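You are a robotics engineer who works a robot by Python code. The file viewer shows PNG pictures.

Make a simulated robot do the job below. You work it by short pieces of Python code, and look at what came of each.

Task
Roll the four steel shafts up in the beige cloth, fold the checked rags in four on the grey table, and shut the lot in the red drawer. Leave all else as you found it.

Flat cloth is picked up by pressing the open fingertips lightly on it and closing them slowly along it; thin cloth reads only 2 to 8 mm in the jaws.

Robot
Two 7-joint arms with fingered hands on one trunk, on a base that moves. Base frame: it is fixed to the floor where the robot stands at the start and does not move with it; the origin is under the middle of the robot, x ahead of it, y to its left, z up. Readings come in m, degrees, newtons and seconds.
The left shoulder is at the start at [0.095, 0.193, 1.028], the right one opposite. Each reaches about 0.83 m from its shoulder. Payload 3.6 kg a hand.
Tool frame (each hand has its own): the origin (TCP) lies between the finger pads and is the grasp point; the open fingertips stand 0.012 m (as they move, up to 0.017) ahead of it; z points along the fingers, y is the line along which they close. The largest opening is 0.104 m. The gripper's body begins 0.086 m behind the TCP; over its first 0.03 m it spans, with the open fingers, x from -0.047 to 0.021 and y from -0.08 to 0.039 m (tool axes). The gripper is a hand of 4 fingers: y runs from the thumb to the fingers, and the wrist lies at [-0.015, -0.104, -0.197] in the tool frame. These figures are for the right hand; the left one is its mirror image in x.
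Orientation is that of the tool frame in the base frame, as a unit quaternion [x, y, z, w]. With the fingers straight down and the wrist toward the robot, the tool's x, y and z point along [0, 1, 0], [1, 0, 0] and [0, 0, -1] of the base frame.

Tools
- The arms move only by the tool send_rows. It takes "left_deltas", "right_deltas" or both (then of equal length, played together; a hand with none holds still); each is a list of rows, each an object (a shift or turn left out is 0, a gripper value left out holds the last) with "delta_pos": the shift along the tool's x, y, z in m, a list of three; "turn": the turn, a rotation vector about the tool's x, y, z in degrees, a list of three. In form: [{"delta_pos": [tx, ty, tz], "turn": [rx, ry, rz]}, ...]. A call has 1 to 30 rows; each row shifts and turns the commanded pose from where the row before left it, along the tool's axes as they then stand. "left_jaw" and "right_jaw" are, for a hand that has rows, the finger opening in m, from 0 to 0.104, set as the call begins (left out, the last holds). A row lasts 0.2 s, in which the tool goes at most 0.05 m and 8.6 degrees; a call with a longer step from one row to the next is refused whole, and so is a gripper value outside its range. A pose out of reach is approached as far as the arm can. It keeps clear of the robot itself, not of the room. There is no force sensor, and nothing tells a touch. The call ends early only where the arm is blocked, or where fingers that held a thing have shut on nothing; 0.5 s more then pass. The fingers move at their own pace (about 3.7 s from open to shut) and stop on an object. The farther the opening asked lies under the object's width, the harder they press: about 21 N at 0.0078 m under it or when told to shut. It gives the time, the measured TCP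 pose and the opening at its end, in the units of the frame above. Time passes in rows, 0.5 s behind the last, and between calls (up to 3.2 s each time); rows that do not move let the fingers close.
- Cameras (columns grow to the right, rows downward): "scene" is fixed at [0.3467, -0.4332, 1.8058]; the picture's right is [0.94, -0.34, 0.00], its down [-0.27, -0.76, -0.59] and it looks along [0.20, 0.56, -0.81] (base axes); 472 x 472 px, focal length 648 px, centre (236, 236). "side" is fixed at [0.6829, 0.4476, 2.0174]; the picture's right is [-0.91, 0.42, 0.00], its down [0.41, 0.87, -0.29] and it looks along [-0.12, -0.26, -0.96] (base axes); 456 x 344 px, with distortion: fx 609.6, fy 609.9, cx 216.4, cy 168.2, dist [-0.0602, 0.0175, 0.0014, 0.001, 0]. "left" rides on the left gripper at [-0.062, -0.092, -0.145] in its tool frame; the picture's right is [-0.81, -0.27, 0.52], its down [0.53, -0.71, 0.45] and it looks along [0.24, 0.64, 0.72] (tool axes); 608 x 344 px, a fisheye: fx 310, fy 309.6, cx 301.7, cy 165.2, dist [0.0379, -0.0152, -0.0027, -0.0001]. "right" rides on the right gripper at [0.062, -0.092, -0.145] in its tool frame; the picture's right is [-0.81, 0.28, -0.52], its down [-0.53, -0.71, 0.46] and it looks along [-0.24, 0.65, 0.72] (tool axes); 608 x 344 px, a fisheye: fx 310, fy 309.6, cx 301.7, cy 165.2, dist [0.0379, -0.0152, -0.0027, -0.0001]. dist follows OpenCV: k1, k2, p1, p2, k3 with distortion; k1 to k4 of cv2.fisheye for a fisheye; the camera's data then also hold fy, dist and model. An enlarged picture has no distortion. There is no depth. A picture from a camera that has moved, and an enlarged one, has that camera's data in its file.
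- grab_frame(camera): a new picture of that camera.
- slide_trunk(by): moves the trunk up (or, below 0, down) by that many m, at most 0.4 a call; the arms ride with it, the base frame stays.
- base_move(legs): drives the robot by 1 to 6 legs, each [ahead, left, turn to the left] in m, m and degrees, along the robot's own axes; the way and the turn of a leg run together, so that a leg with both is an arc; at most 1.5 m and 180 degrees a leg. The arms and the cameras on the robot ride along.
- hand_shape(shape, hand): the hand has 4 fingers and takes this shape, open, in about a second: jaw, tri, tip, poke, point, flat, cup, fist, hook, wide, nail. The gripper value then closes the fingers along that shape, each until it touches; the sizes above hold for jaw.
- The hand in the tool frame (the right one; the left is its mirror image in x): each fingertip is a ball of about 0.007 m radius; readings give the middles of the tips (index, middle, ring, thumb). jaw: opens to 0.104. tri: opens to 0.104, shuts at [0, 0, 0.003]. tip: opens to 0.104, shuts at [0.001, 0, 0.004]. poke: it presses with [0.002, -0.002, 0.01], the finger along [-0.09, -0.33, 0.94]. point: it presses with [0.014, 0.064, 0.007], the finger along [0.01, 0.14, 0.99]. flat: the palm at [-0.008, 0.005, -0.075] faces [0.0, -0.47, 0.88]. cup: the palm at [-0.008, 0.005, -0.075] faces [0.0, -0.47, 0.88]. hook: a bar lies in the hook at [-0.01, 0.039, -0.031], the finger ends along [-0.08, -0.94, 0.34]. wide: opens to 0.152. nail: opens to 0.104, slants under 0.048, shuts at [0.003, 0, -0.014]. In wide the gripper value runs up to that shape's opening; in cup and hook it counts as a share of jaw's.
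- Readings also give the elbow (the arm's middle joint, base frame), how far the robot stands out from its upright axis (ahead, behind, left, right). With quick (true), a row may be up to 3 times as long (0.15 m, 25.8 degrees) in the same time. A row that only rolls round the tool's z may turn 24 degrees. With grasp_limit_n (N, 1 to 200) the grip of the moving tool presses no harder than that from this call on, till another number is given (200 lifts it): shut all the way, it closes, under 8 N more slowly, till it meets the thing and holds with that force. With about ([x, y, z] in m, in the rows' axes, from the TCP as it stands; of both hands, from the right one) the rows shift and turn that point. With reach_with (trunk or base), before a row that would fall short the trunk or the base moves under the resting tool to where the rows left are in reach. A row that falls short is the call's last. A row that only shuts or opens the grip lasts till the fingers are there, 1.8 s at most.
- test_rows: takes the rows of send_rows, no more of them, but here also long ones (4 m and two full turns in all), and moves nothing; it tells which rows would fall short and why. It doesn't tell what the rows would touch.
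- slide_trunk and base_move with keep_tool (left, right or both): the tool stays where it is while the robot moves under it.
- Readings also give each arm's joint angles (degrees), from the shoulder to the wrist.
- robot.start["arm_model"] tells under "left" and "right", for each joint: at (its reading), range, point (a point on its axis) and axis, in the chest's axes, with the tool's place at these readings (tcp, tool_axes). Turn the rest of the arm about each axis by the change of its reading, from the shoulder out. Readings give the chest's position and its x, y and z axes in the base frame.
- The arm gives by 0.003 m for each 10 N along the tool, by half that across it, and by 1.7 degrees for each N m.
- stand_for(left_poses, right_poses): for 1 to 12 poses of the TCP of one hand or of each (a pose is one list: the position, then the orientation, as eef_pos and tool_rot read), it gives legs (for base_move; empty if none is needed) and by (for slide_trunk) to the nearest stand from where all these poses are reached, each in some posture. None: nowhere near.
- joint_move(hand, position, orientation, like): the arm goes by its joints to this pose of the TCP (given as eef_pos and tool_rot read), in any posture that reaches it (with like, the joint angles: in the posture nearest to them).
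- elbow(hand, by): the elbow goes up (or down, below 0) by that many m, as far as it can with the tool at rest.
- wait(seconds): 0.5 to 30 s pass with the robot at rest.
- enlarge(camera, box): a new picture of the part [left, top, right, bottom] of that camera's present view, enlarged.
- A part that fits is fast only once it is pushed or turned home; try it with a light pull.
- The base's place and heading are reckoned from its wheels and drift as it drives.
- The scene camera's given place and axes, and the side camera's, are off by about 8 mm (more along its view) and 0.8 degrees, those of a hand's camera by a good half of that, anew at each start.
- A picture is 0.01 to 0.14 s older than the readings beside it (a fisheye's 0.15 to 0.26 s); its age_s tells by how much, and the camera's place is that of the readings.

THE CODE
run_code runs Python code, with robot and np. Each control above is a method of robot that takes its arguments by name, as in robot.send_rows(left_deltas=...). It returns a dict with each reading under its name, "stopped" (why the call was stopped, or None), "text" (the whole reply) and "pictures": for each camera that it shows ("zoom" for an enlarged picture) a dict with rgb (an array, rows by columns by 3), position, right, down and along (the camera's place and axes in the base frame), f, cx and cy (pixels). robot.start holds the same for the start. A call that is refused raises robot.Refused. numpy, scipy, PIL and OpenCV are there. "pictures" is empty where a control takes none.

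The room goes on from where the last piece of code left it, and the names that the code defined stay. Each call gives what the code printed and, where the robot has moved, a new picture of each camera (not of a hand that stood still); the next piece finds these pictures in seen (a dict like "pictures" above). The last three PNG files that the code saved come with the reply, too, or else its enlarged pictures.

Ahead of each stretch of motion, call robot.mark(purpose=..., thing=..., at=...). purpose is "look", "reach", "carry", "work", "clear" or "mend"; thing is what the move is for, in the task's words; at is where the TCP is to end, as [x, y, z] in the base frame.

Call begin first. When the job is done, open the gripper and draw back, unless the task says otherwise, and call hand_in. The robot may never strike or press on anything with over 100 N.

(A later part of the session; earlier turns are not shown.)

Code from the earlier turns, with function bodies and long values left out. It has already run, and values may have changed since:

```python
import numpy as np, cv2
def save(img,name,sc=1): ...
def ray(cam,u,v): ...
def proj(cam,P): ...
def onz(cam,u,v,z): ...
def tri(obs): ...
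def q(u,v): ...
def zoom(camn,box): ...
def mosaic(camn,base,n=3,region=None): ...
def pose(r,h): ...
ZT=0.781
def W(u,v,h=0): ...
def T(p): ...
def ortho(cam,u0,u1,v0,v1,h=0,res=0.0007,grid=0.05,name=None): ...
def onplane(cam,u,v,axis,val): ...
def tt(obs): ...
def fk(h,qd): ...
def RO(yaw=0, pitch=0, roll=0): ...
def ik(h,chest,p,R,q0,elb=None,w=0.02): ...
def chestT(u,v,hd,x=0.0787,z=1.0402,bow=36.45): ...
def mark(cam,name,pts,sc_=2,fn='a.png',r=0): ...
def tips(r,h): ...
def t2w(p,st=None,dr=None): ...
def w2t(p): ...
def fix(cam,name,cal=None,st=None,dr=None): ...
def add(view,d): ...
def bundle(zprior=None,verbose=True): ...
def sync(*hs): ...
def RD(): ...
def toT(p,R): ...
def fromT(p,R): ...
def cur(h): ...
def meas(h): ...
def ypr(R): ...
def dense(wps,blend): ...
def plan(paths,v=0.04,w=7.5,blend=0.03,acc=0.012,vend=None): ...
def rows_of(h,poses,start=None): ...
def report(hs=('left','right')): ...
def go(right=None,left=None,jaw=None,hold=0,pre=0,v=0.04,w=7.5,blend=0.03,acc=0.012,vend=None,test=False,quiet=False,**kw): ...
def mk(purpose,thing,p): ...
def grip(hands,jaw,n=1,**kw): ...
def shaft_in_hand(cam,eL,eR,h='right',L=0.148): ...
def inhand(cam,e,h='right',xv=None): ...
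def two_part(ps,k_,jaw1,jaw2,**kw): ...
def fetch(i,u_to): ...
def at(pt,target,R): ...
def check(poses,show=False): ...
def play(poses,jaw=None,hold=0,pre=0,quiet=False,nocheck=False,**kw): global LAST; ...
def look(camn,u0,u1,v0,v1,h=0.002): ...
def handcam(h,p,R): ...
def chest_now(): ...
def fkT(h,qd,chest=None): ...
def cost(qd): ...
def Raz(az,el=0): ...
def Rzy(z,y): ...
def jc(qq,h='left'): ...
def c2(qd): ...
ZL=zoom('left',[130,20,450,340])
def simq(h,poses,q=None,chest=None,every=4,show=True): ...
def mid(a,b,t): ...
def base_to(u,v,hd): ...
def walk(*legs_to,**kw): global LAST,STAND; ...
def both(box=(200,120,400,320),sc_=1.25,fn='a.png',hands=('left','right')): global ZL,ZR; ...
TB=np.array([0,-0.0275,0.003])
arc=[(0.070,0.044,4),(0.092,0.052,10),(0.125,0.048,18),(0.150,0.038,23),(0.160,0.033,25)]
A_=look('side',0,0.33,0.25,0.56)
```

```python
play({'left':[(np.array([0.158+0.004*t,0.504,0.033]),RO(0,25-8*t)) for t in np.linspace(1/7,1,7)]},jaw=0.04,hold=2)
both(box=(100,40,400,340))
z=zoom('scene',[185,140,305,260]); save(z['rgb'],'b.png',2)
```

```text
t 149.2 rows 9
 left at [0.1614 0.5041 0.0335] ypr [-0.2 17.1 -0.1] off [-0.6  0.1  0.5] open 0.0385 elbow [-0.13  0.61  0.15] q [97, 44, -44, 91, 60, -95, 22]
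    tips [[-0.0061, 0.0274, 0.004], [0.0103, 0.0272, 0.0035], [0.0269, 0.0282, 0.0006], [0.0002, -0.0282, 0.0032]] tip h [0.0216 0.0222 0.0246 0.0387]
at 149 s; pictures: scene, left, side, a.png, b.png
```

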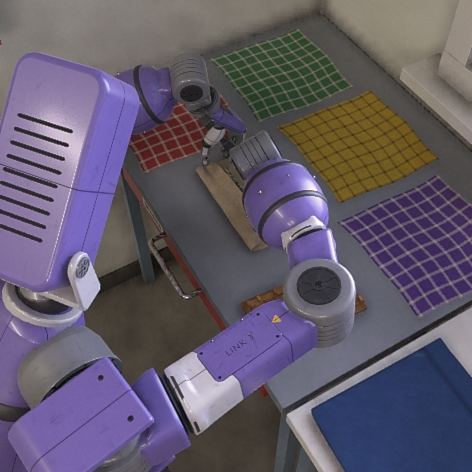

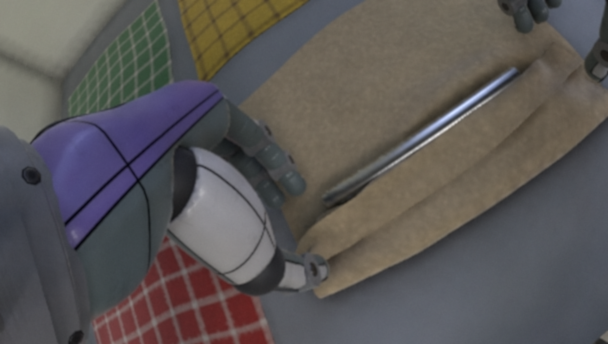

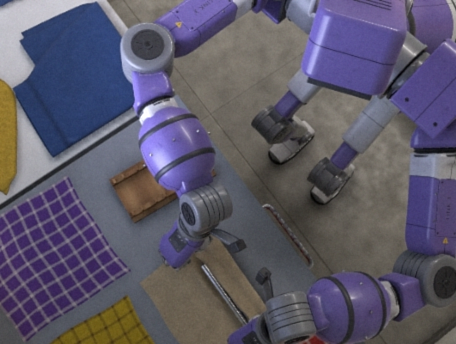

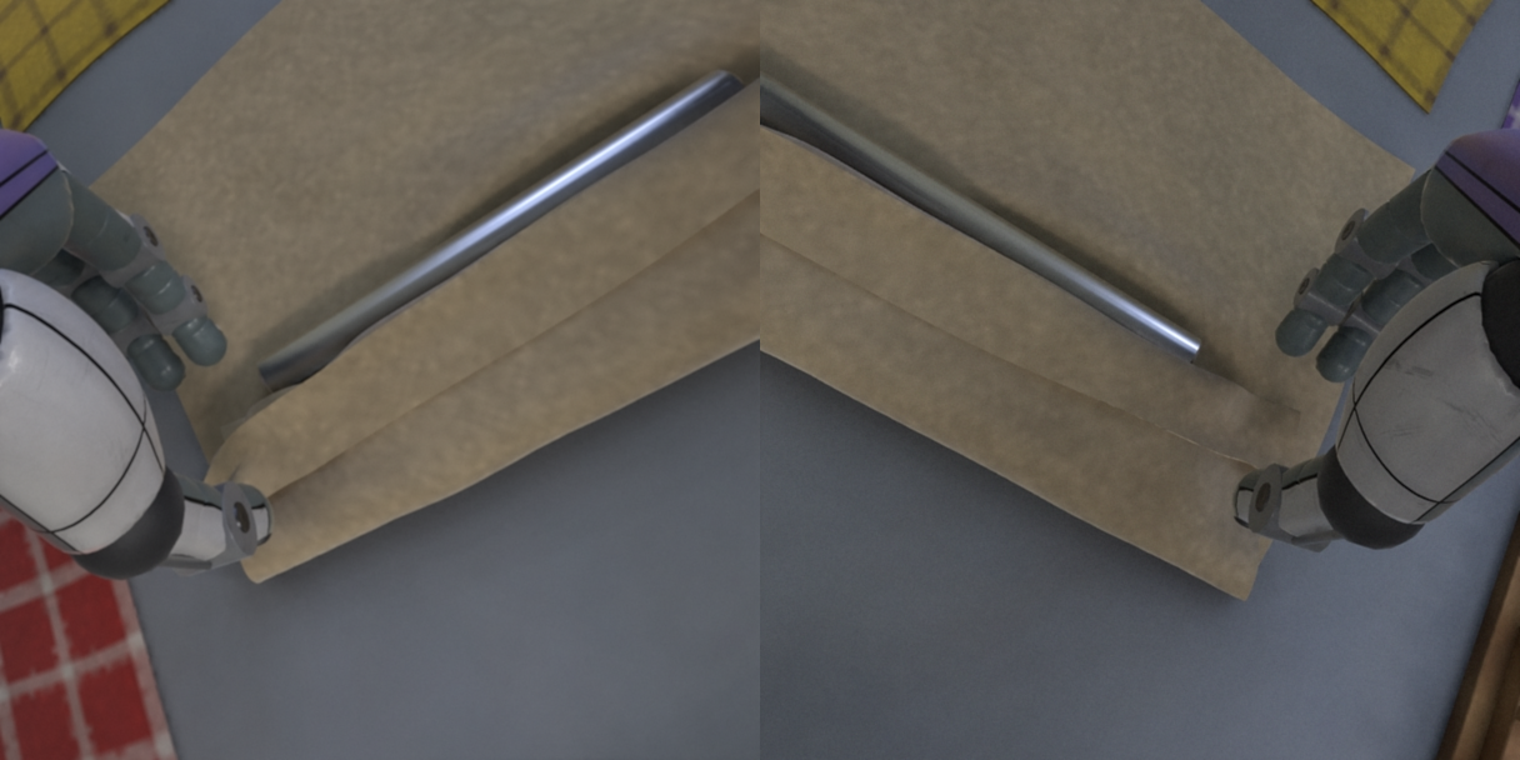

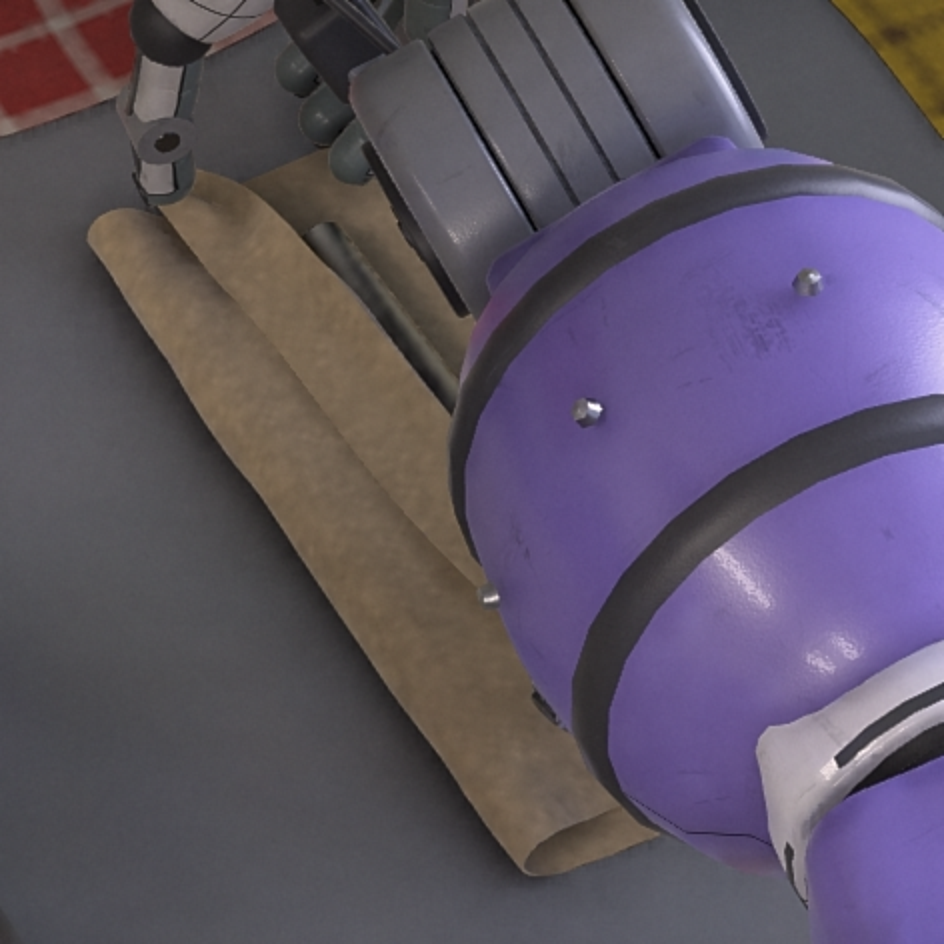

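```python
i1=ortho(fix(ZL,'left'),0.08,0.22,0.38,0.54,0.018,res=0.00025,grid=0.02)
i2=ortho(fix(ZR,'right'),0.08,0.22,0.27,0.43,0.018,res=0.00025,grid=0.02)
save(np.hstack([i1,i2]),'a.png')
Z1=zoom('right',[0,10,130,140]); Z2_=zoom('left',[478,10,608,140]); save(np.hstack([Z1['rgb'],Z2_['rgb']]),'b.png',1.25)
```

```text
at 149 s; pictures: a.png, b.png
```

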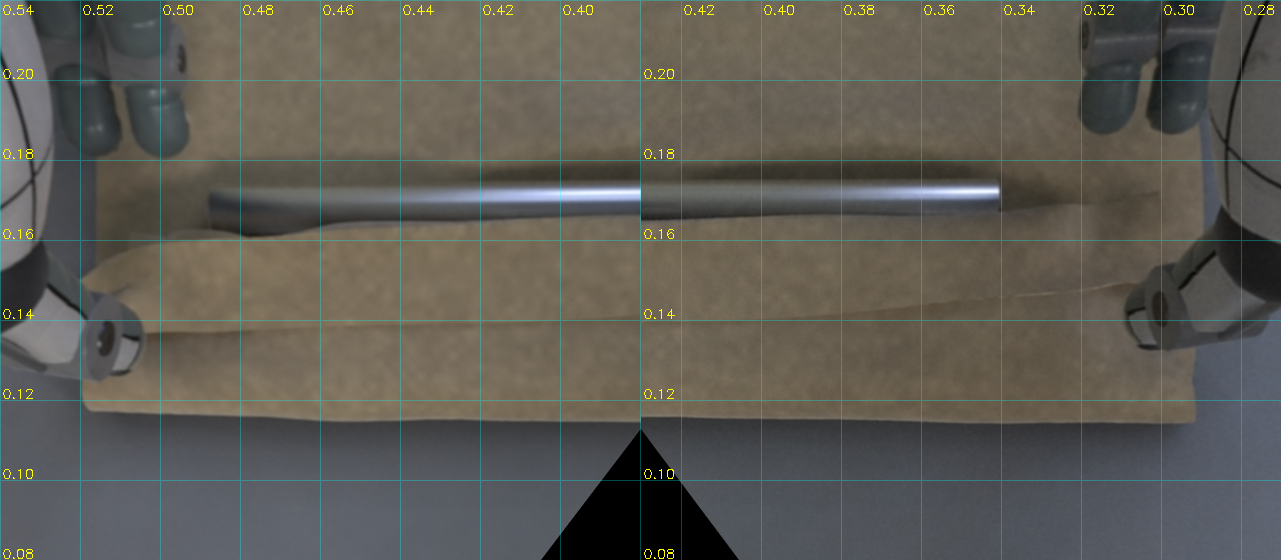

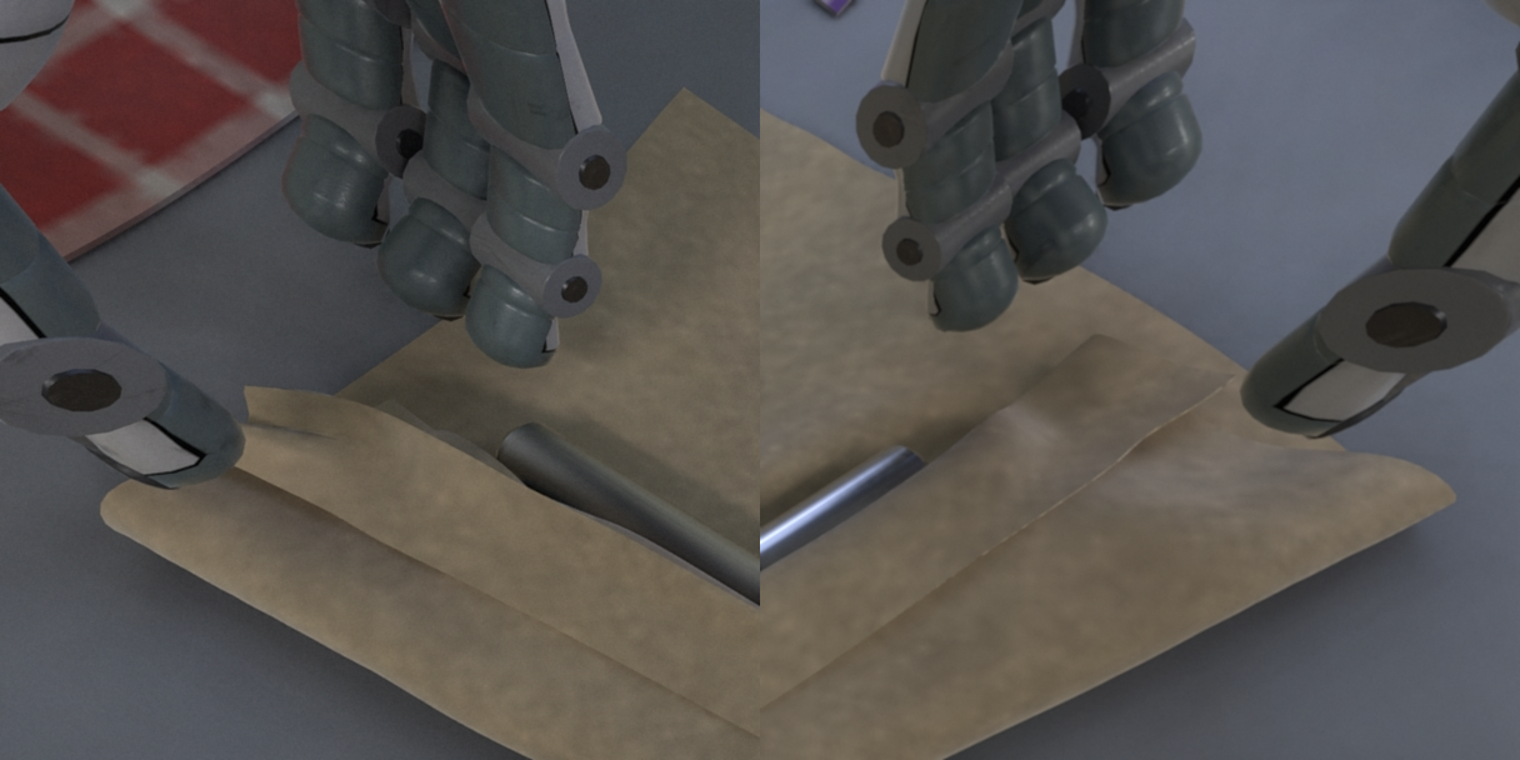

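```python
mk('work','beige cloth',(0.225,0.313,0.02))
Rb=RO(0,-8)
go(right=[at(TB,(0.130,0.312,0.030),RO(0,3)),at(TB,(0.131,0.313,0.0175),Rb),at(TB,(0.165,0.313,0.016),Rb),at(TB,(0.198,0.313,0.0125),Rb)],
   left=[at(TB,(0.123,0.503,0.030),RO(0,3)),at(TB,(0.124,0.503,0.0185),Rb),at(TB,(0.158,0.503,0.017),Rb),at(TB,(0.192,0.503,0.0125),Rb)],v=0.008,acc=0.004,w=5,blend=0.005)
both(box=(100,40,400,340))
```

```text
t 152.9 rows 16
 right at [0.2248 0.3135 0.0201] ypr [ 0.1 -7.9  0. ] off [-0.   0.5  0.8] open 0.0385 elbow [0.05 0.02 0.27] q [132, 9, -105, 89, -130, 78, -82]
    tips [[0.0065, 0.0273, 0.0039], [-0.0112, 0.0285, 0.0046], [-0.0266, 0.028, 0.0002], [0.0, -0.028, 0.0026]] tip h [0.02   0.0195 0.0237 0.0137]
 left at [0.2184 0.503  0.0197] ypr [-0.1 -8.1  0.1] off [-0.4  0.   0.4] open 0.0385 elbow [-0.17  0.62  0.12] q [85, 48, -40, 99, 46, -69, 26]
    tips [[-0.0061, 0.0274, 0.004], [0.0103, 0.0272, 0.0035], [0.0269, 0.0282, 0.0006], [0.0002, -0.0282, 0.0032]] tip h [0.0196 0.0201 0.0232 0.0125]
at 153 s; pictures: scene, right, left, side, a.png
```

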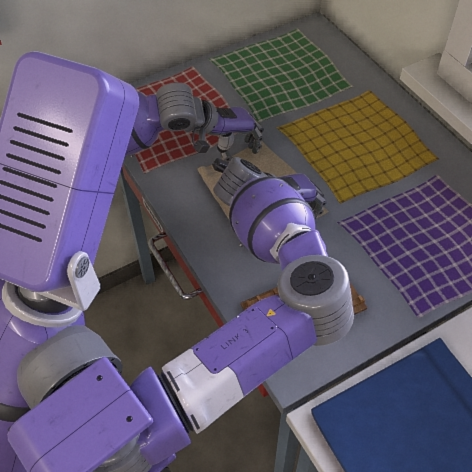

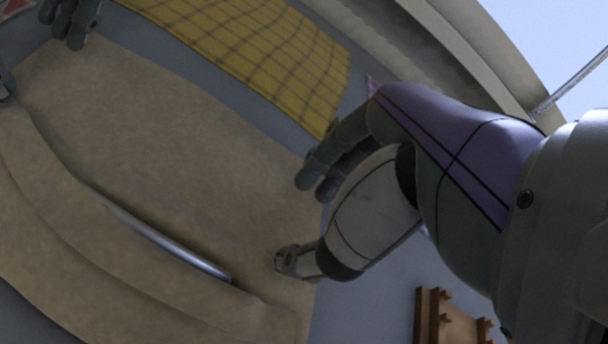

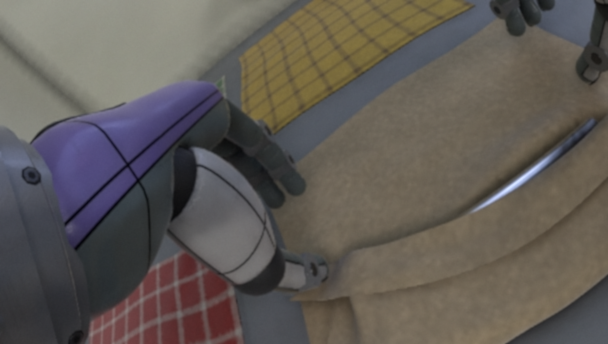

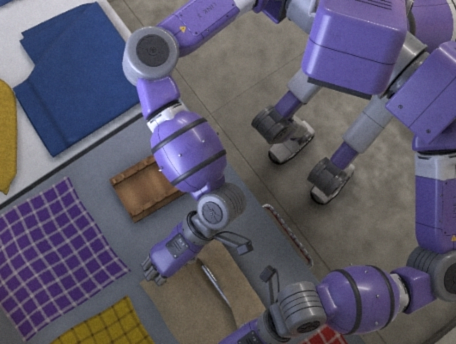

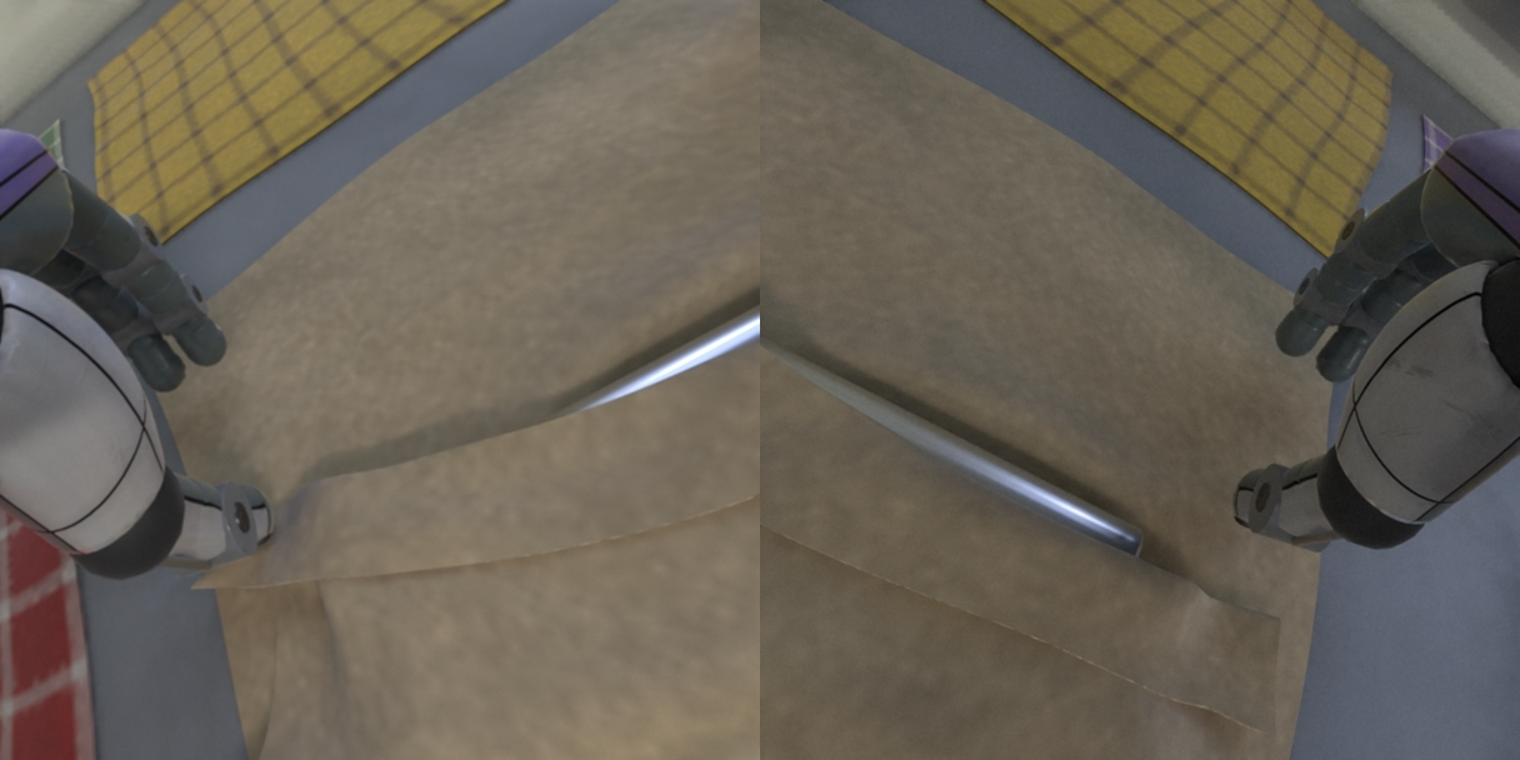

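```python
mk('reach','beige cloth with the shafts',(0.146,0.405,0.013))
go(right=[((0.222,0.305,0.055),RO(0,-4)),((0.15,0.22,0.08),RO()),((0.09,0.185,0.075),RO())],
   left=[((0.225,0.50,0.055),RO(0,-4)),((0.148,0.412,0.06),RO()),((0.146,0.405,0.0135),RO())],jaw={'left':0.080},v=0.022,acc=0.008,vend=0.003,blend=0.025)
both(box=(100,40,400,340))
```

```text
t 156.3 rows 15
 right at [0.0899 0.1849 0.0753] ypr [ 0.2 -0.2  0.1] off [-0.1 -0.1  0.3] open 0.0385 elbow [ 0.03 -0.11  0.31] q [142, 34, -100, 131, -117, 91, -73]
    tips [[0.0065, 0.0273, 0.0039], [-0.0112, 0.0285, 0.0046], [-0.0266, 0.028, 0.0002], [0.0, -0.028, 0.0026]] tip h [0.0715 0.0708 0.0751 0.0726]
 left at [0.1453 0.4049 0.0137] ypr [ 0.2 -0.4  0. ] off [-0.7 -0.1  0.2] open 0.0824 elbow [-0.16  0.6   0.1 ] q [85, 44, -45, 117, 42, -87, 44]
    tips [[-0.0058, 0.0471, 0.0052], [0.0108, 0.0472, 0.0035], [0.0275, 0.0475, 0.0008], [0.0002, -0.0483, 0.003]] tip h [0.0088 0.0105 0.0133 0.0104]
at 156 s; pictures: scene, right, left, side, a.png
```

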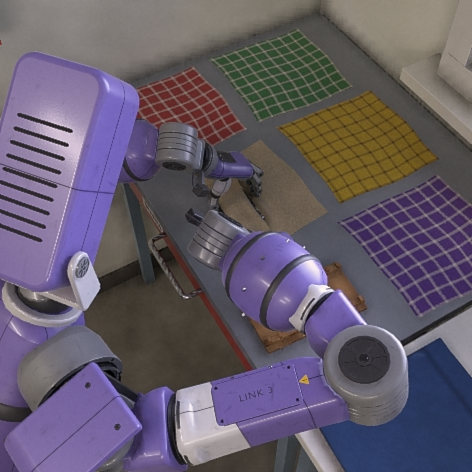

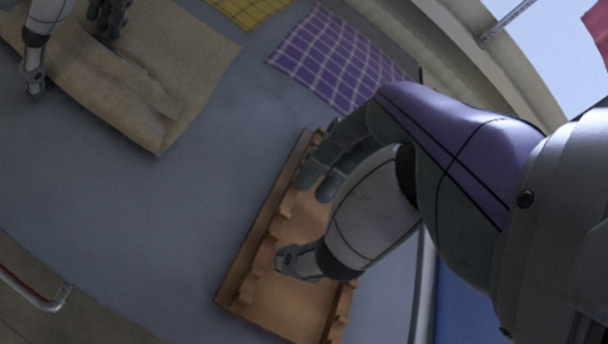

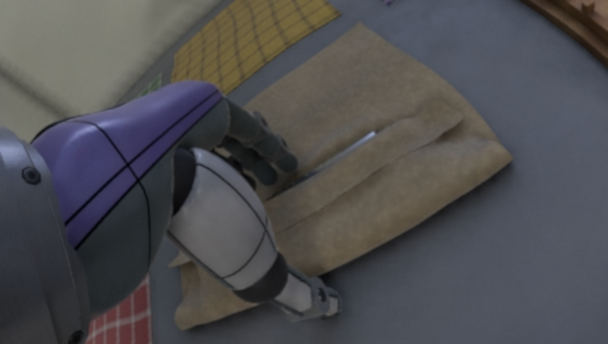

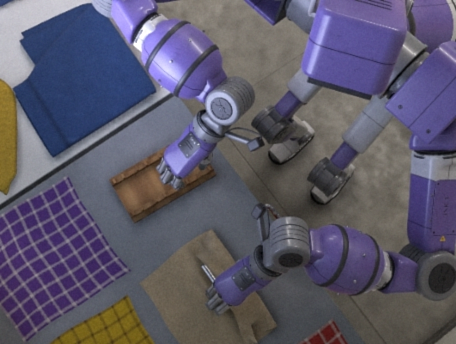

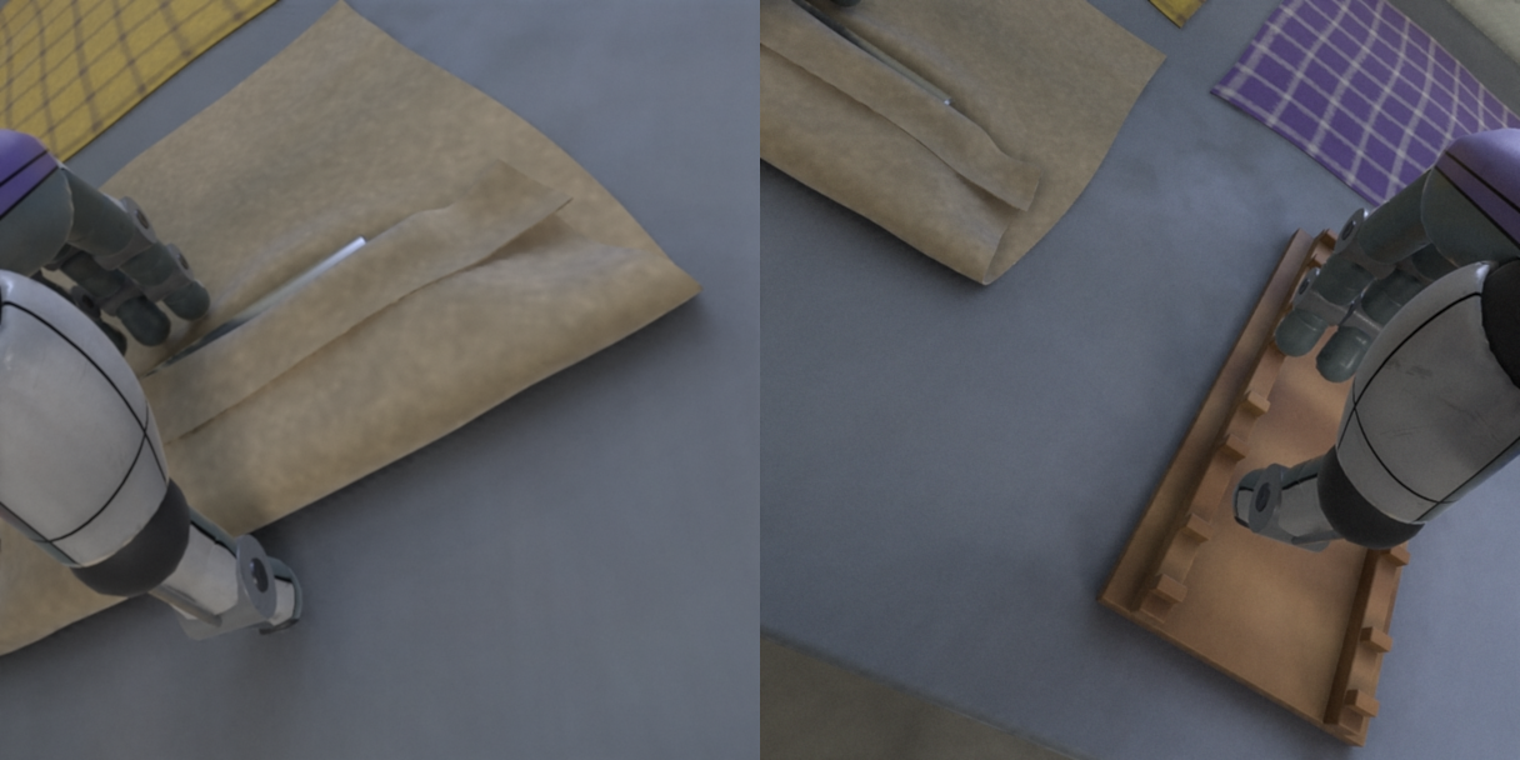

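```python
mk('work','beige cloth with the shafts',(0.16,0.405,0.016))
play({'left':[(np.array([0.146+0.014*t,0.405,0.0135+0.002*t*t]),RO(0,5*t*t)) for t in np.linspace(1/9,1,9)]},jaw=0.030,hold=2,grasp_limit_n=15)
ZL=zoom('left',[180,60,520,344]); ZR=zoom('right',[0,0,230,190]); save(np.hstack([ZL['rgb'],ZR['rgb']]),'a.png',1.25)
```

```text
t 158.7 rows 11
 left at [0.1599 0.4047 0.0197] ypr [-0.1  4.6 -0. ] off [-0.1 -0.3  4.2] open 0.0429 elbow [-0.13  0.59  0.11] q [90, 40, -46, 110, 46, -91, 40]
    tips [[-0.0054, 0.0257, 0.0045], [0.0111, 0.0267, 0.0034], [0.0277, 0.0263, -0.0004], [-0.0005, -0.0325, 0.0028]] tip h [0.0131 0.0142 0.018  0.0195]
at 159 s; pictures: scene, left, side, a.png
```

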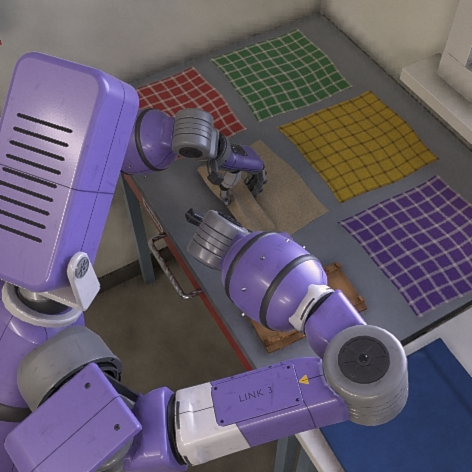

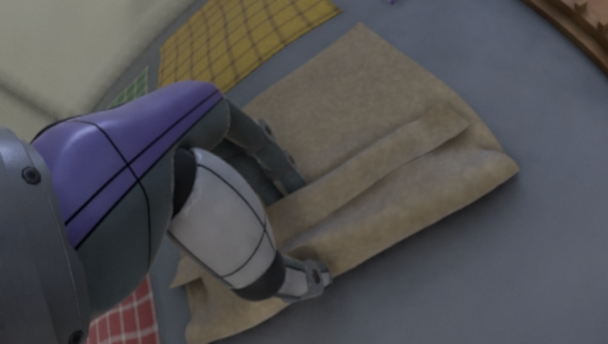

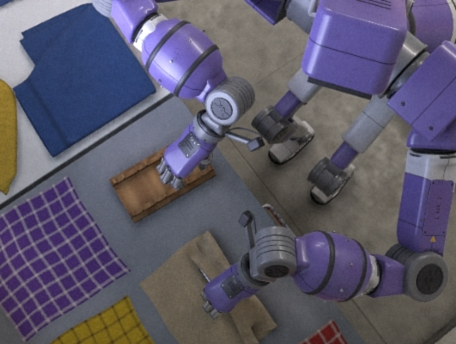

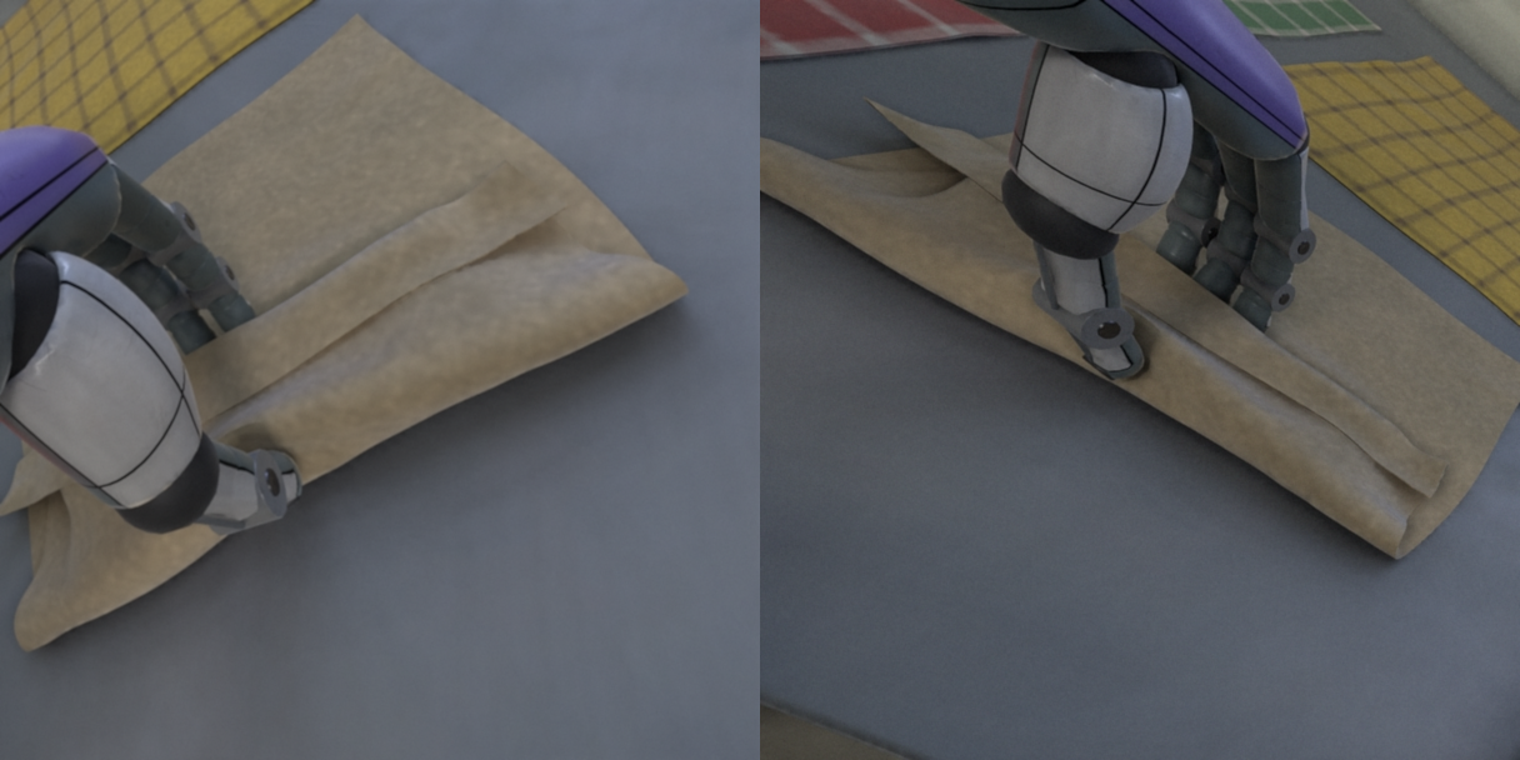

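```python
mk('clear','beige cloth with the shafts',(0.16,0.42,0.055))
play({'left':[(np.array([0.160+du,0.405,h]),RO(0,5)) for du,h in[(0,0.018),(0.001,0.021),(0.002,0.027),(0.003,0.036)]]},jaw=0.062,quiet=True)
mk('reach','beige cloth',(0.16,0.52,0.05))
go(left=[((0.163,0.42,0.062),RO(0,2)),((0.165,0.505,0.065),RO(0,-10))],v=0.022,acc=0.01,blend=0.02)
ZL=zoom('left',[220,130,450,344]); ZR=zoom('right',[0,0,150,130]); save(np.hstack([ZL['rgb'],ZR['rgb']]),'a.png',1.25)
A_=look('side',0.05,0.33,0.25,0.56); ortho(A_,0.05,0.33,0.26,0.56,0.015,res=0.0004,name='b.png',grid=0.02);
```

```text
t 161.9 rows 8
 left at [0.1644 0.5044 0.0653] ypr [ -0.2 -10.    0. ] off [-0.6 -0.6  0.3] open 0.0601 elbow [-0.21  0.65  0.14] q [82, 57, -35, 114, 50, -73, 32]
    tips [[-0.0055, 0.0373, 0.0049], [0.0112, 0.0382, 0.0046], [0.0272, 0.0396, -0.0003], [0.0, -0.0383, 0.0034]] tip h [0.067  0.0674 0.0725 0.0553]
at 162 s; pictures: scene, left, side, a.png, b.png
```

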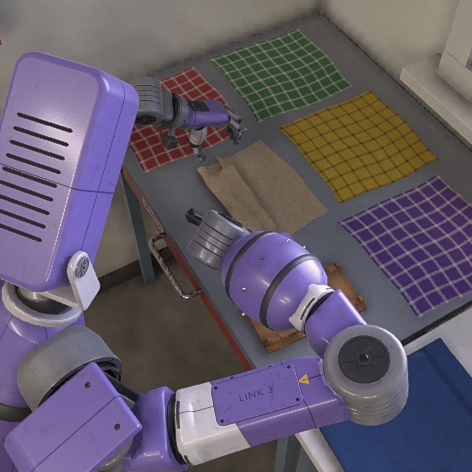

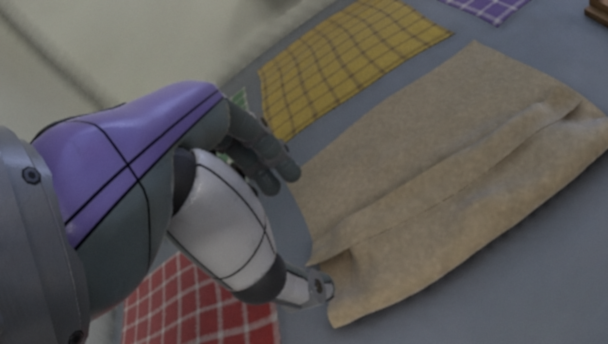

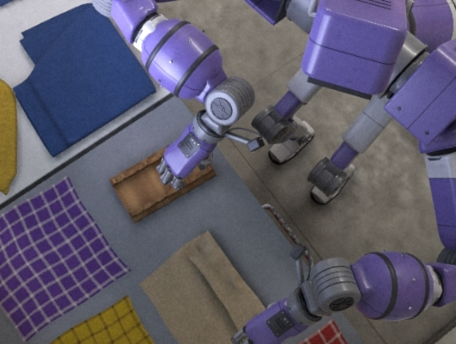

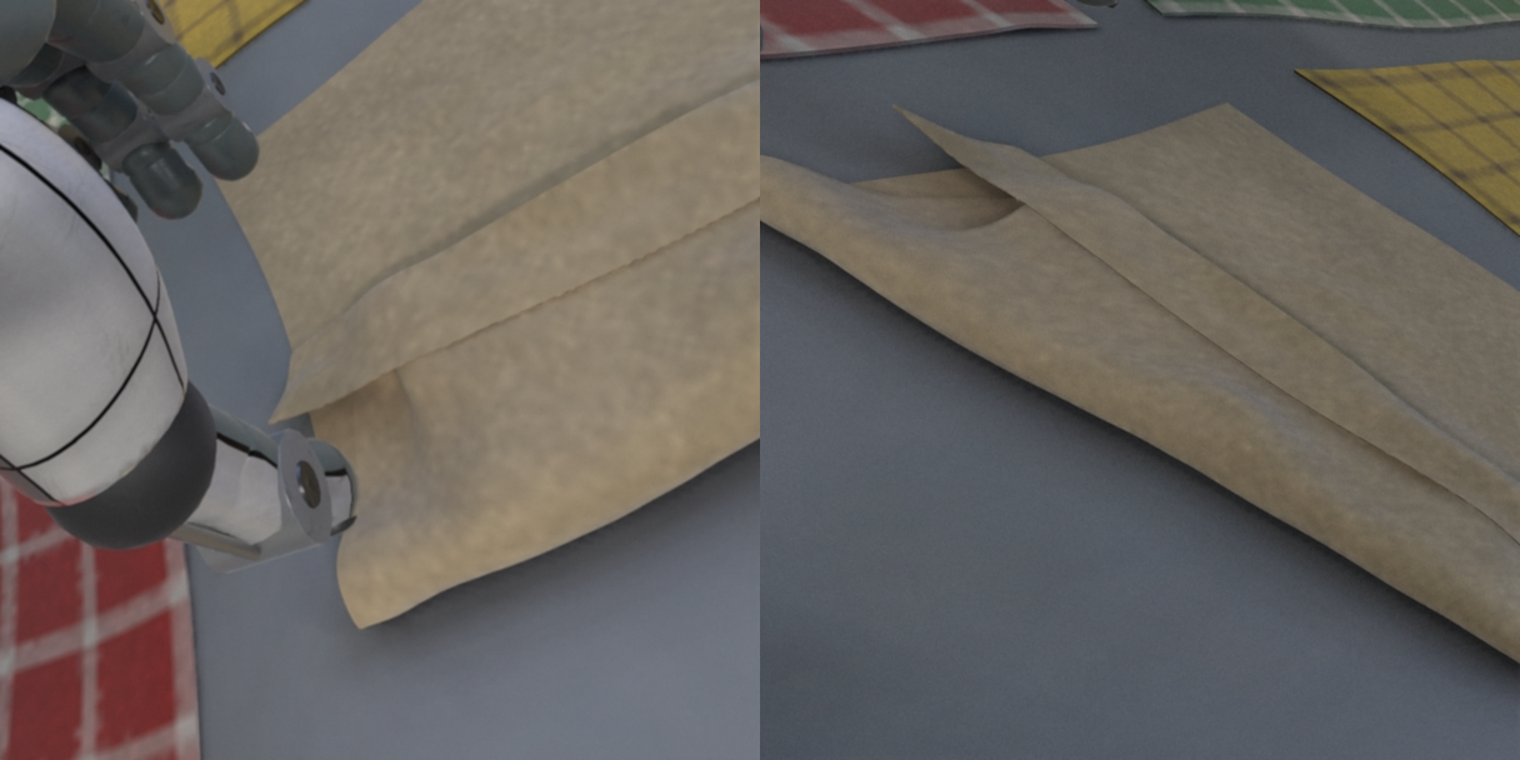

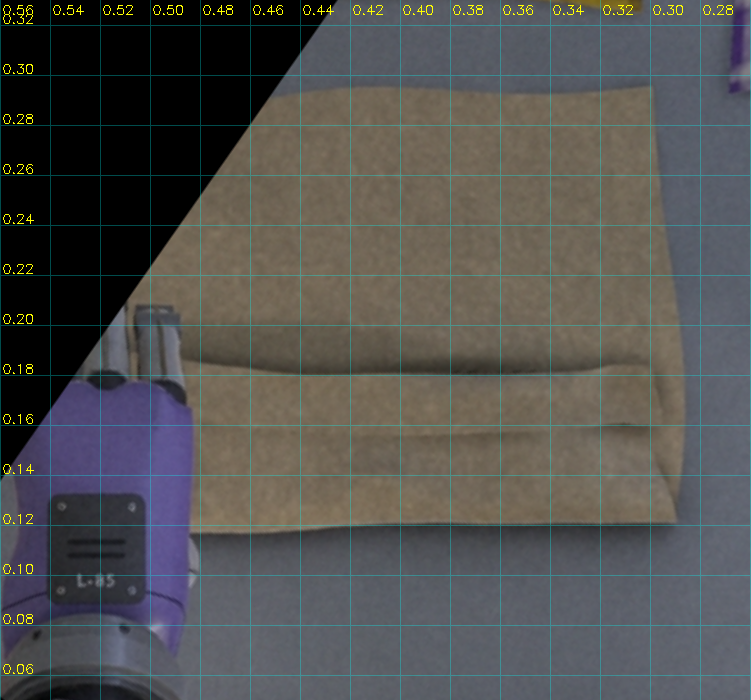

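```python
CL=fix(ZL,'left'); CR=fix(ZR,'right')
def l_(x,y): return (CL,x/1.25,y/1.25)
def r_(x,y): return (CR,(x-760)/1.25,y/1.25)
print('corner',tt([l_(268,424),r_(893,104)]))
print('edge meets flap',tt([l_(397,367),r_(1024,204)]))
print('crest bend',tt([l_(375,287),r_(1093,187)]))
print('crest end',tt([l_(291,350),r_(1010,146)]))
print('far left corner',T(onz(CR,*r_(1228,102)[1:],ZT+0.001)))
for e in[(500,324),(620,268),(750,205)]: print(T(onz(CL,*l_(*e)[1:],ZT+0.019)))
for e in[(1100,275),(1250,378),(1450,492)]: print(T(onz(CR,*r_(*e)[1:],ZT+0.019)))
```

```text
corner (array([0.1721, 0.5334, 0.0125]), [0.0004, 0.0004])
edge meets flap (array([0.1694, 0.4965, 0.0103]), [0.0002, 0.0002])
crest bend (array([0.1887, 0.493 , 0.0151]), [0.0009, 0.0009])
crest end (array([0.1931, 0.5253, 0.0044]), [0.0009, 0.0009])
far left corner [0.2841 0.5365 0.001 ]
[0.1603 0.468  0.019 ]
[0.1581 0.4398 0.019 ]
[0.1563 0.4117 0.019 ]
[0.1554 0.459  0.019 ]
[0.1532 0.4135 0.019 ]
[0.1584 0.3516 0.019 ]
at 162 s; pictures: none, as the robot has not moved
```

```python
mk('work','beige cloth',(0.215,0.52,0.02))
TB6=np.array([0,-0.038,0.003]); Rb=RO(0,-12)
go(left=[at(TB6,(0.148,0.531,0.03),Rb),at(TB6,(0.152,0.531,0.0098),Rb),at(TB6,(0.172,0.529,0.0098),Rb),at(TB6,(0.186,0.520,0.0115),Rb)],v=0.01,acc=0.004,blend=0.005)
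ZL=zoom('left',[220,130,450,344]); ZR=zoom('right',[0,0,150,130]); save(np.hstack([ZL['rgb'],ZR['rgb']]),'a.png',1.25)
```

```text
t 164.8 rows 12
 left at [0.222  0.5196 0.0224] ypr [ -0.1 -11.8  -0.1] off [-0.6 -0.4  0.1] open 0.0601 elbow [-0.18  0.62  0.11] q [83, 50, -38, 99, 45, -64, 25]
    tips [[-0.0055, 0.0373, 0.0049], [0.0112, 0.0382, 0.0046], [0.0272, 0.0396, -0.0003], [0.0, -0.0383, 0.0034]] tip h [0.0252 0.0257 0.0307 0.0112]
at 165 s; pictures: scene, left, side, a.png
```

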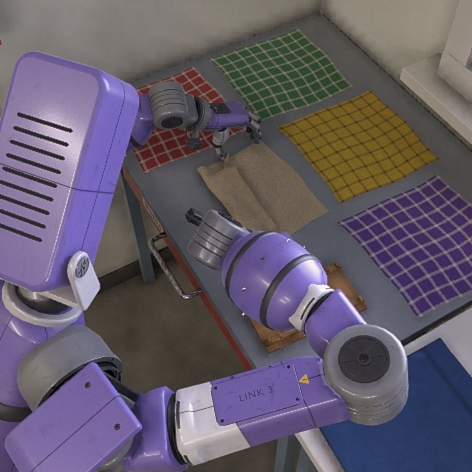

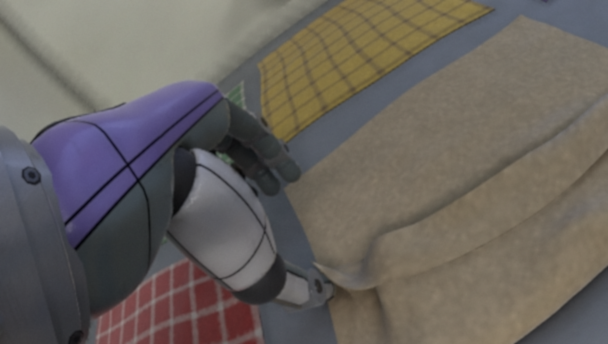

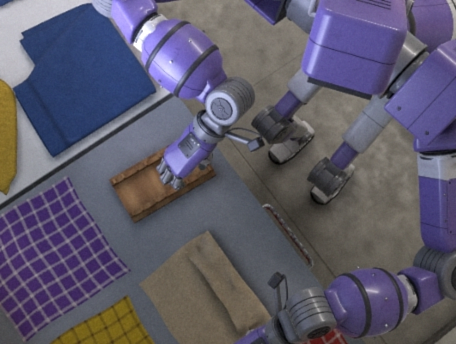

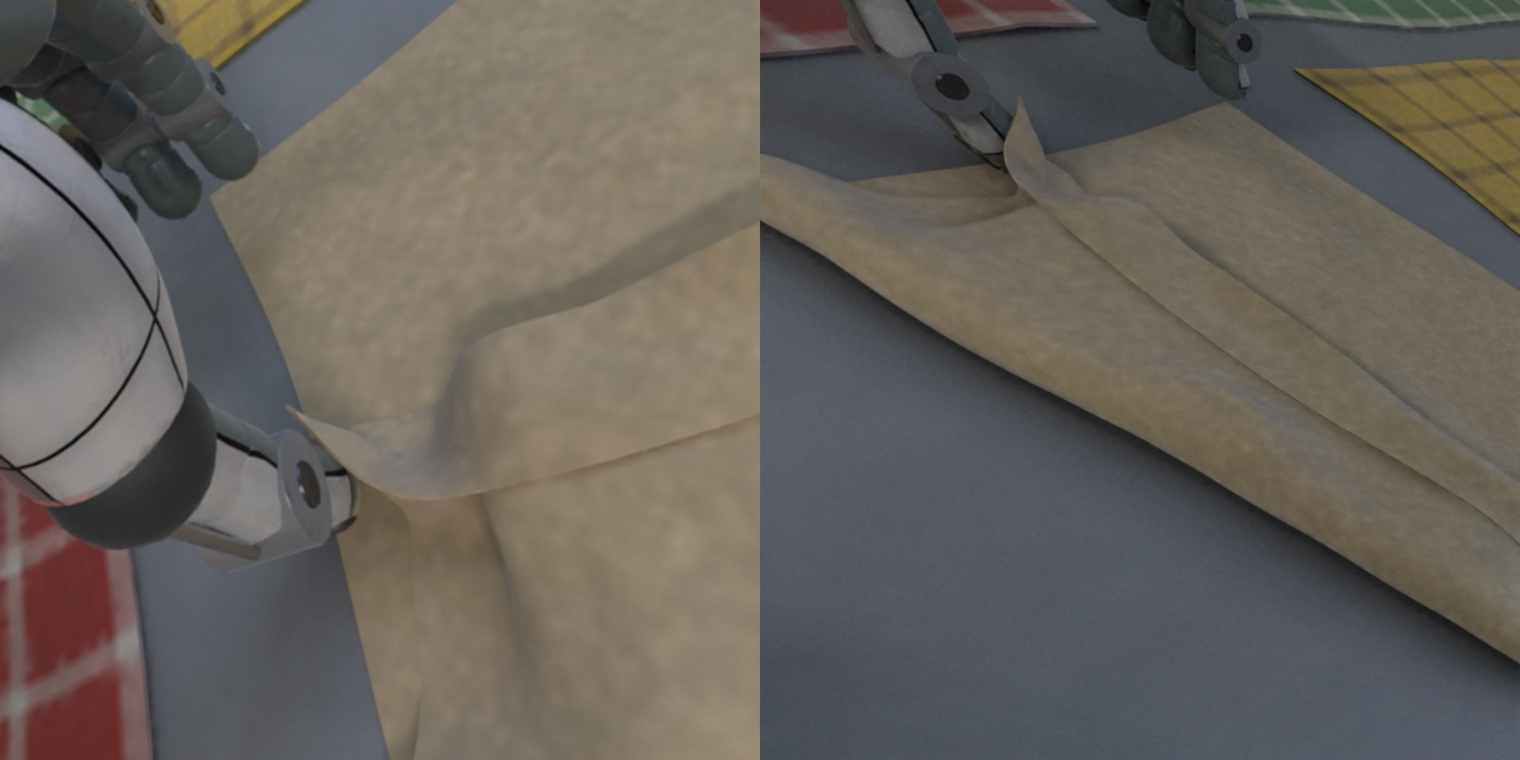

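```python
mk('work','beige cloth',(0.225,0.45,0.03))
go(left=[at(TB6,(0.203,0.515,0.0125),Rb),at(TB6,(0.197,0.490,0.017),Rb),at(TB6,(0.188,0.450,0.021),Rb)],v=0.01,acc=0.004,blend=0.008)
ZL=zoom('left',[220,100,480,344]); ZR=zoom('right',[0,0,190,170]); save(np.hstack([ZL['rgb'],ZR['rgb']]),'a.png',1.25)
```

```text
t 167.4 rows 11
 left at [0.2238 0.4496 0.0322] ypr [ -0.1 -11.6  -0.1] off [-0.8 -0.4  0.4] open 0.0601 elbow [-0.15  0.6   0.1 ] q [86, 43, -42, 105, 38, -72, 34]
    tips [[-0.0055, 0.0373, 0.0049], [0.0112, 0.0382, 0.0046], [0.0272, 0.0396, -0.0003], [0.0, -0.0383, 0.0034]] tip h [0.0349 0.0354 0.0404 0.0211]
at 167 s; pictures: scene, left, side, a.png
```

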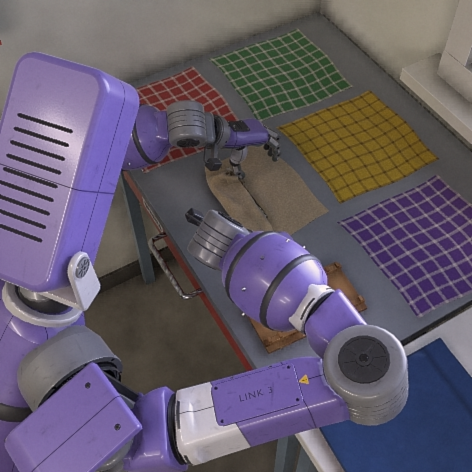

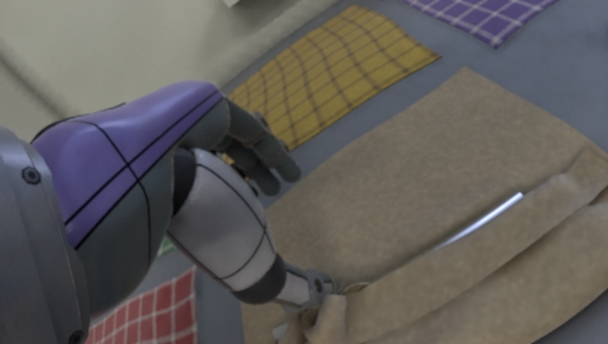

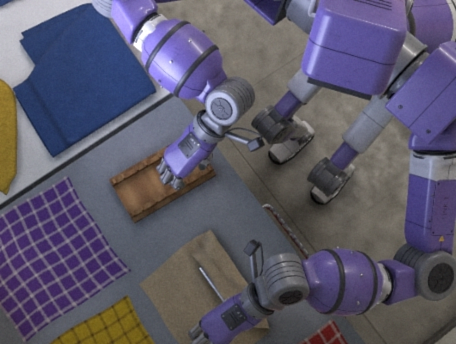

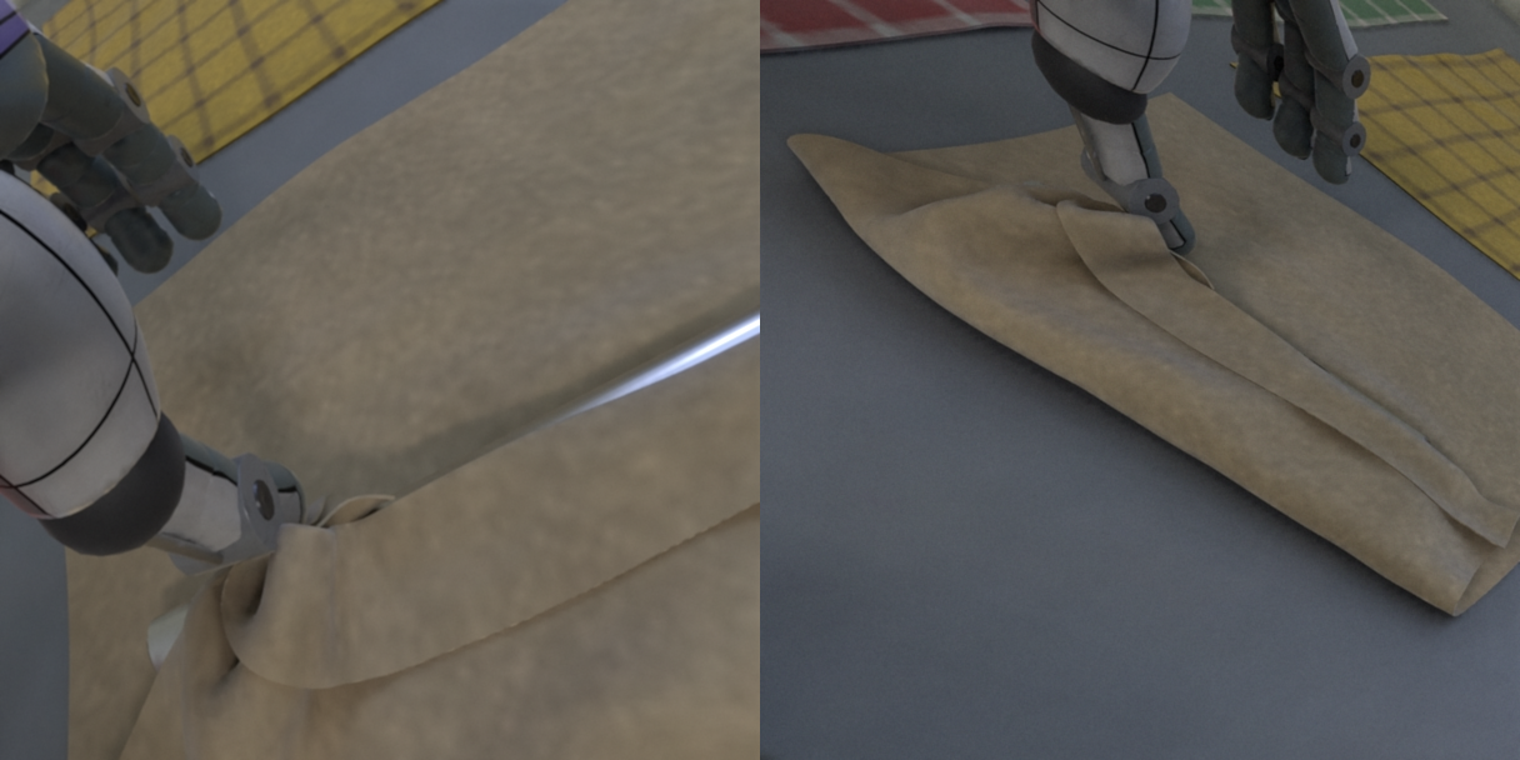

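```python
Z1=zoom('right',[30,10,120,100]); Z2_=zoom('left',[260,250,380,344]); save(np.hstack([Z1['rgb'],Z2_['rgb']]),'a.png',1.25)
z=zoom('scene',[195,140,275,220]); save(z['rgb'],'b.png',2)
```

```text
at 167 s; pictures: a.png, b.png
```

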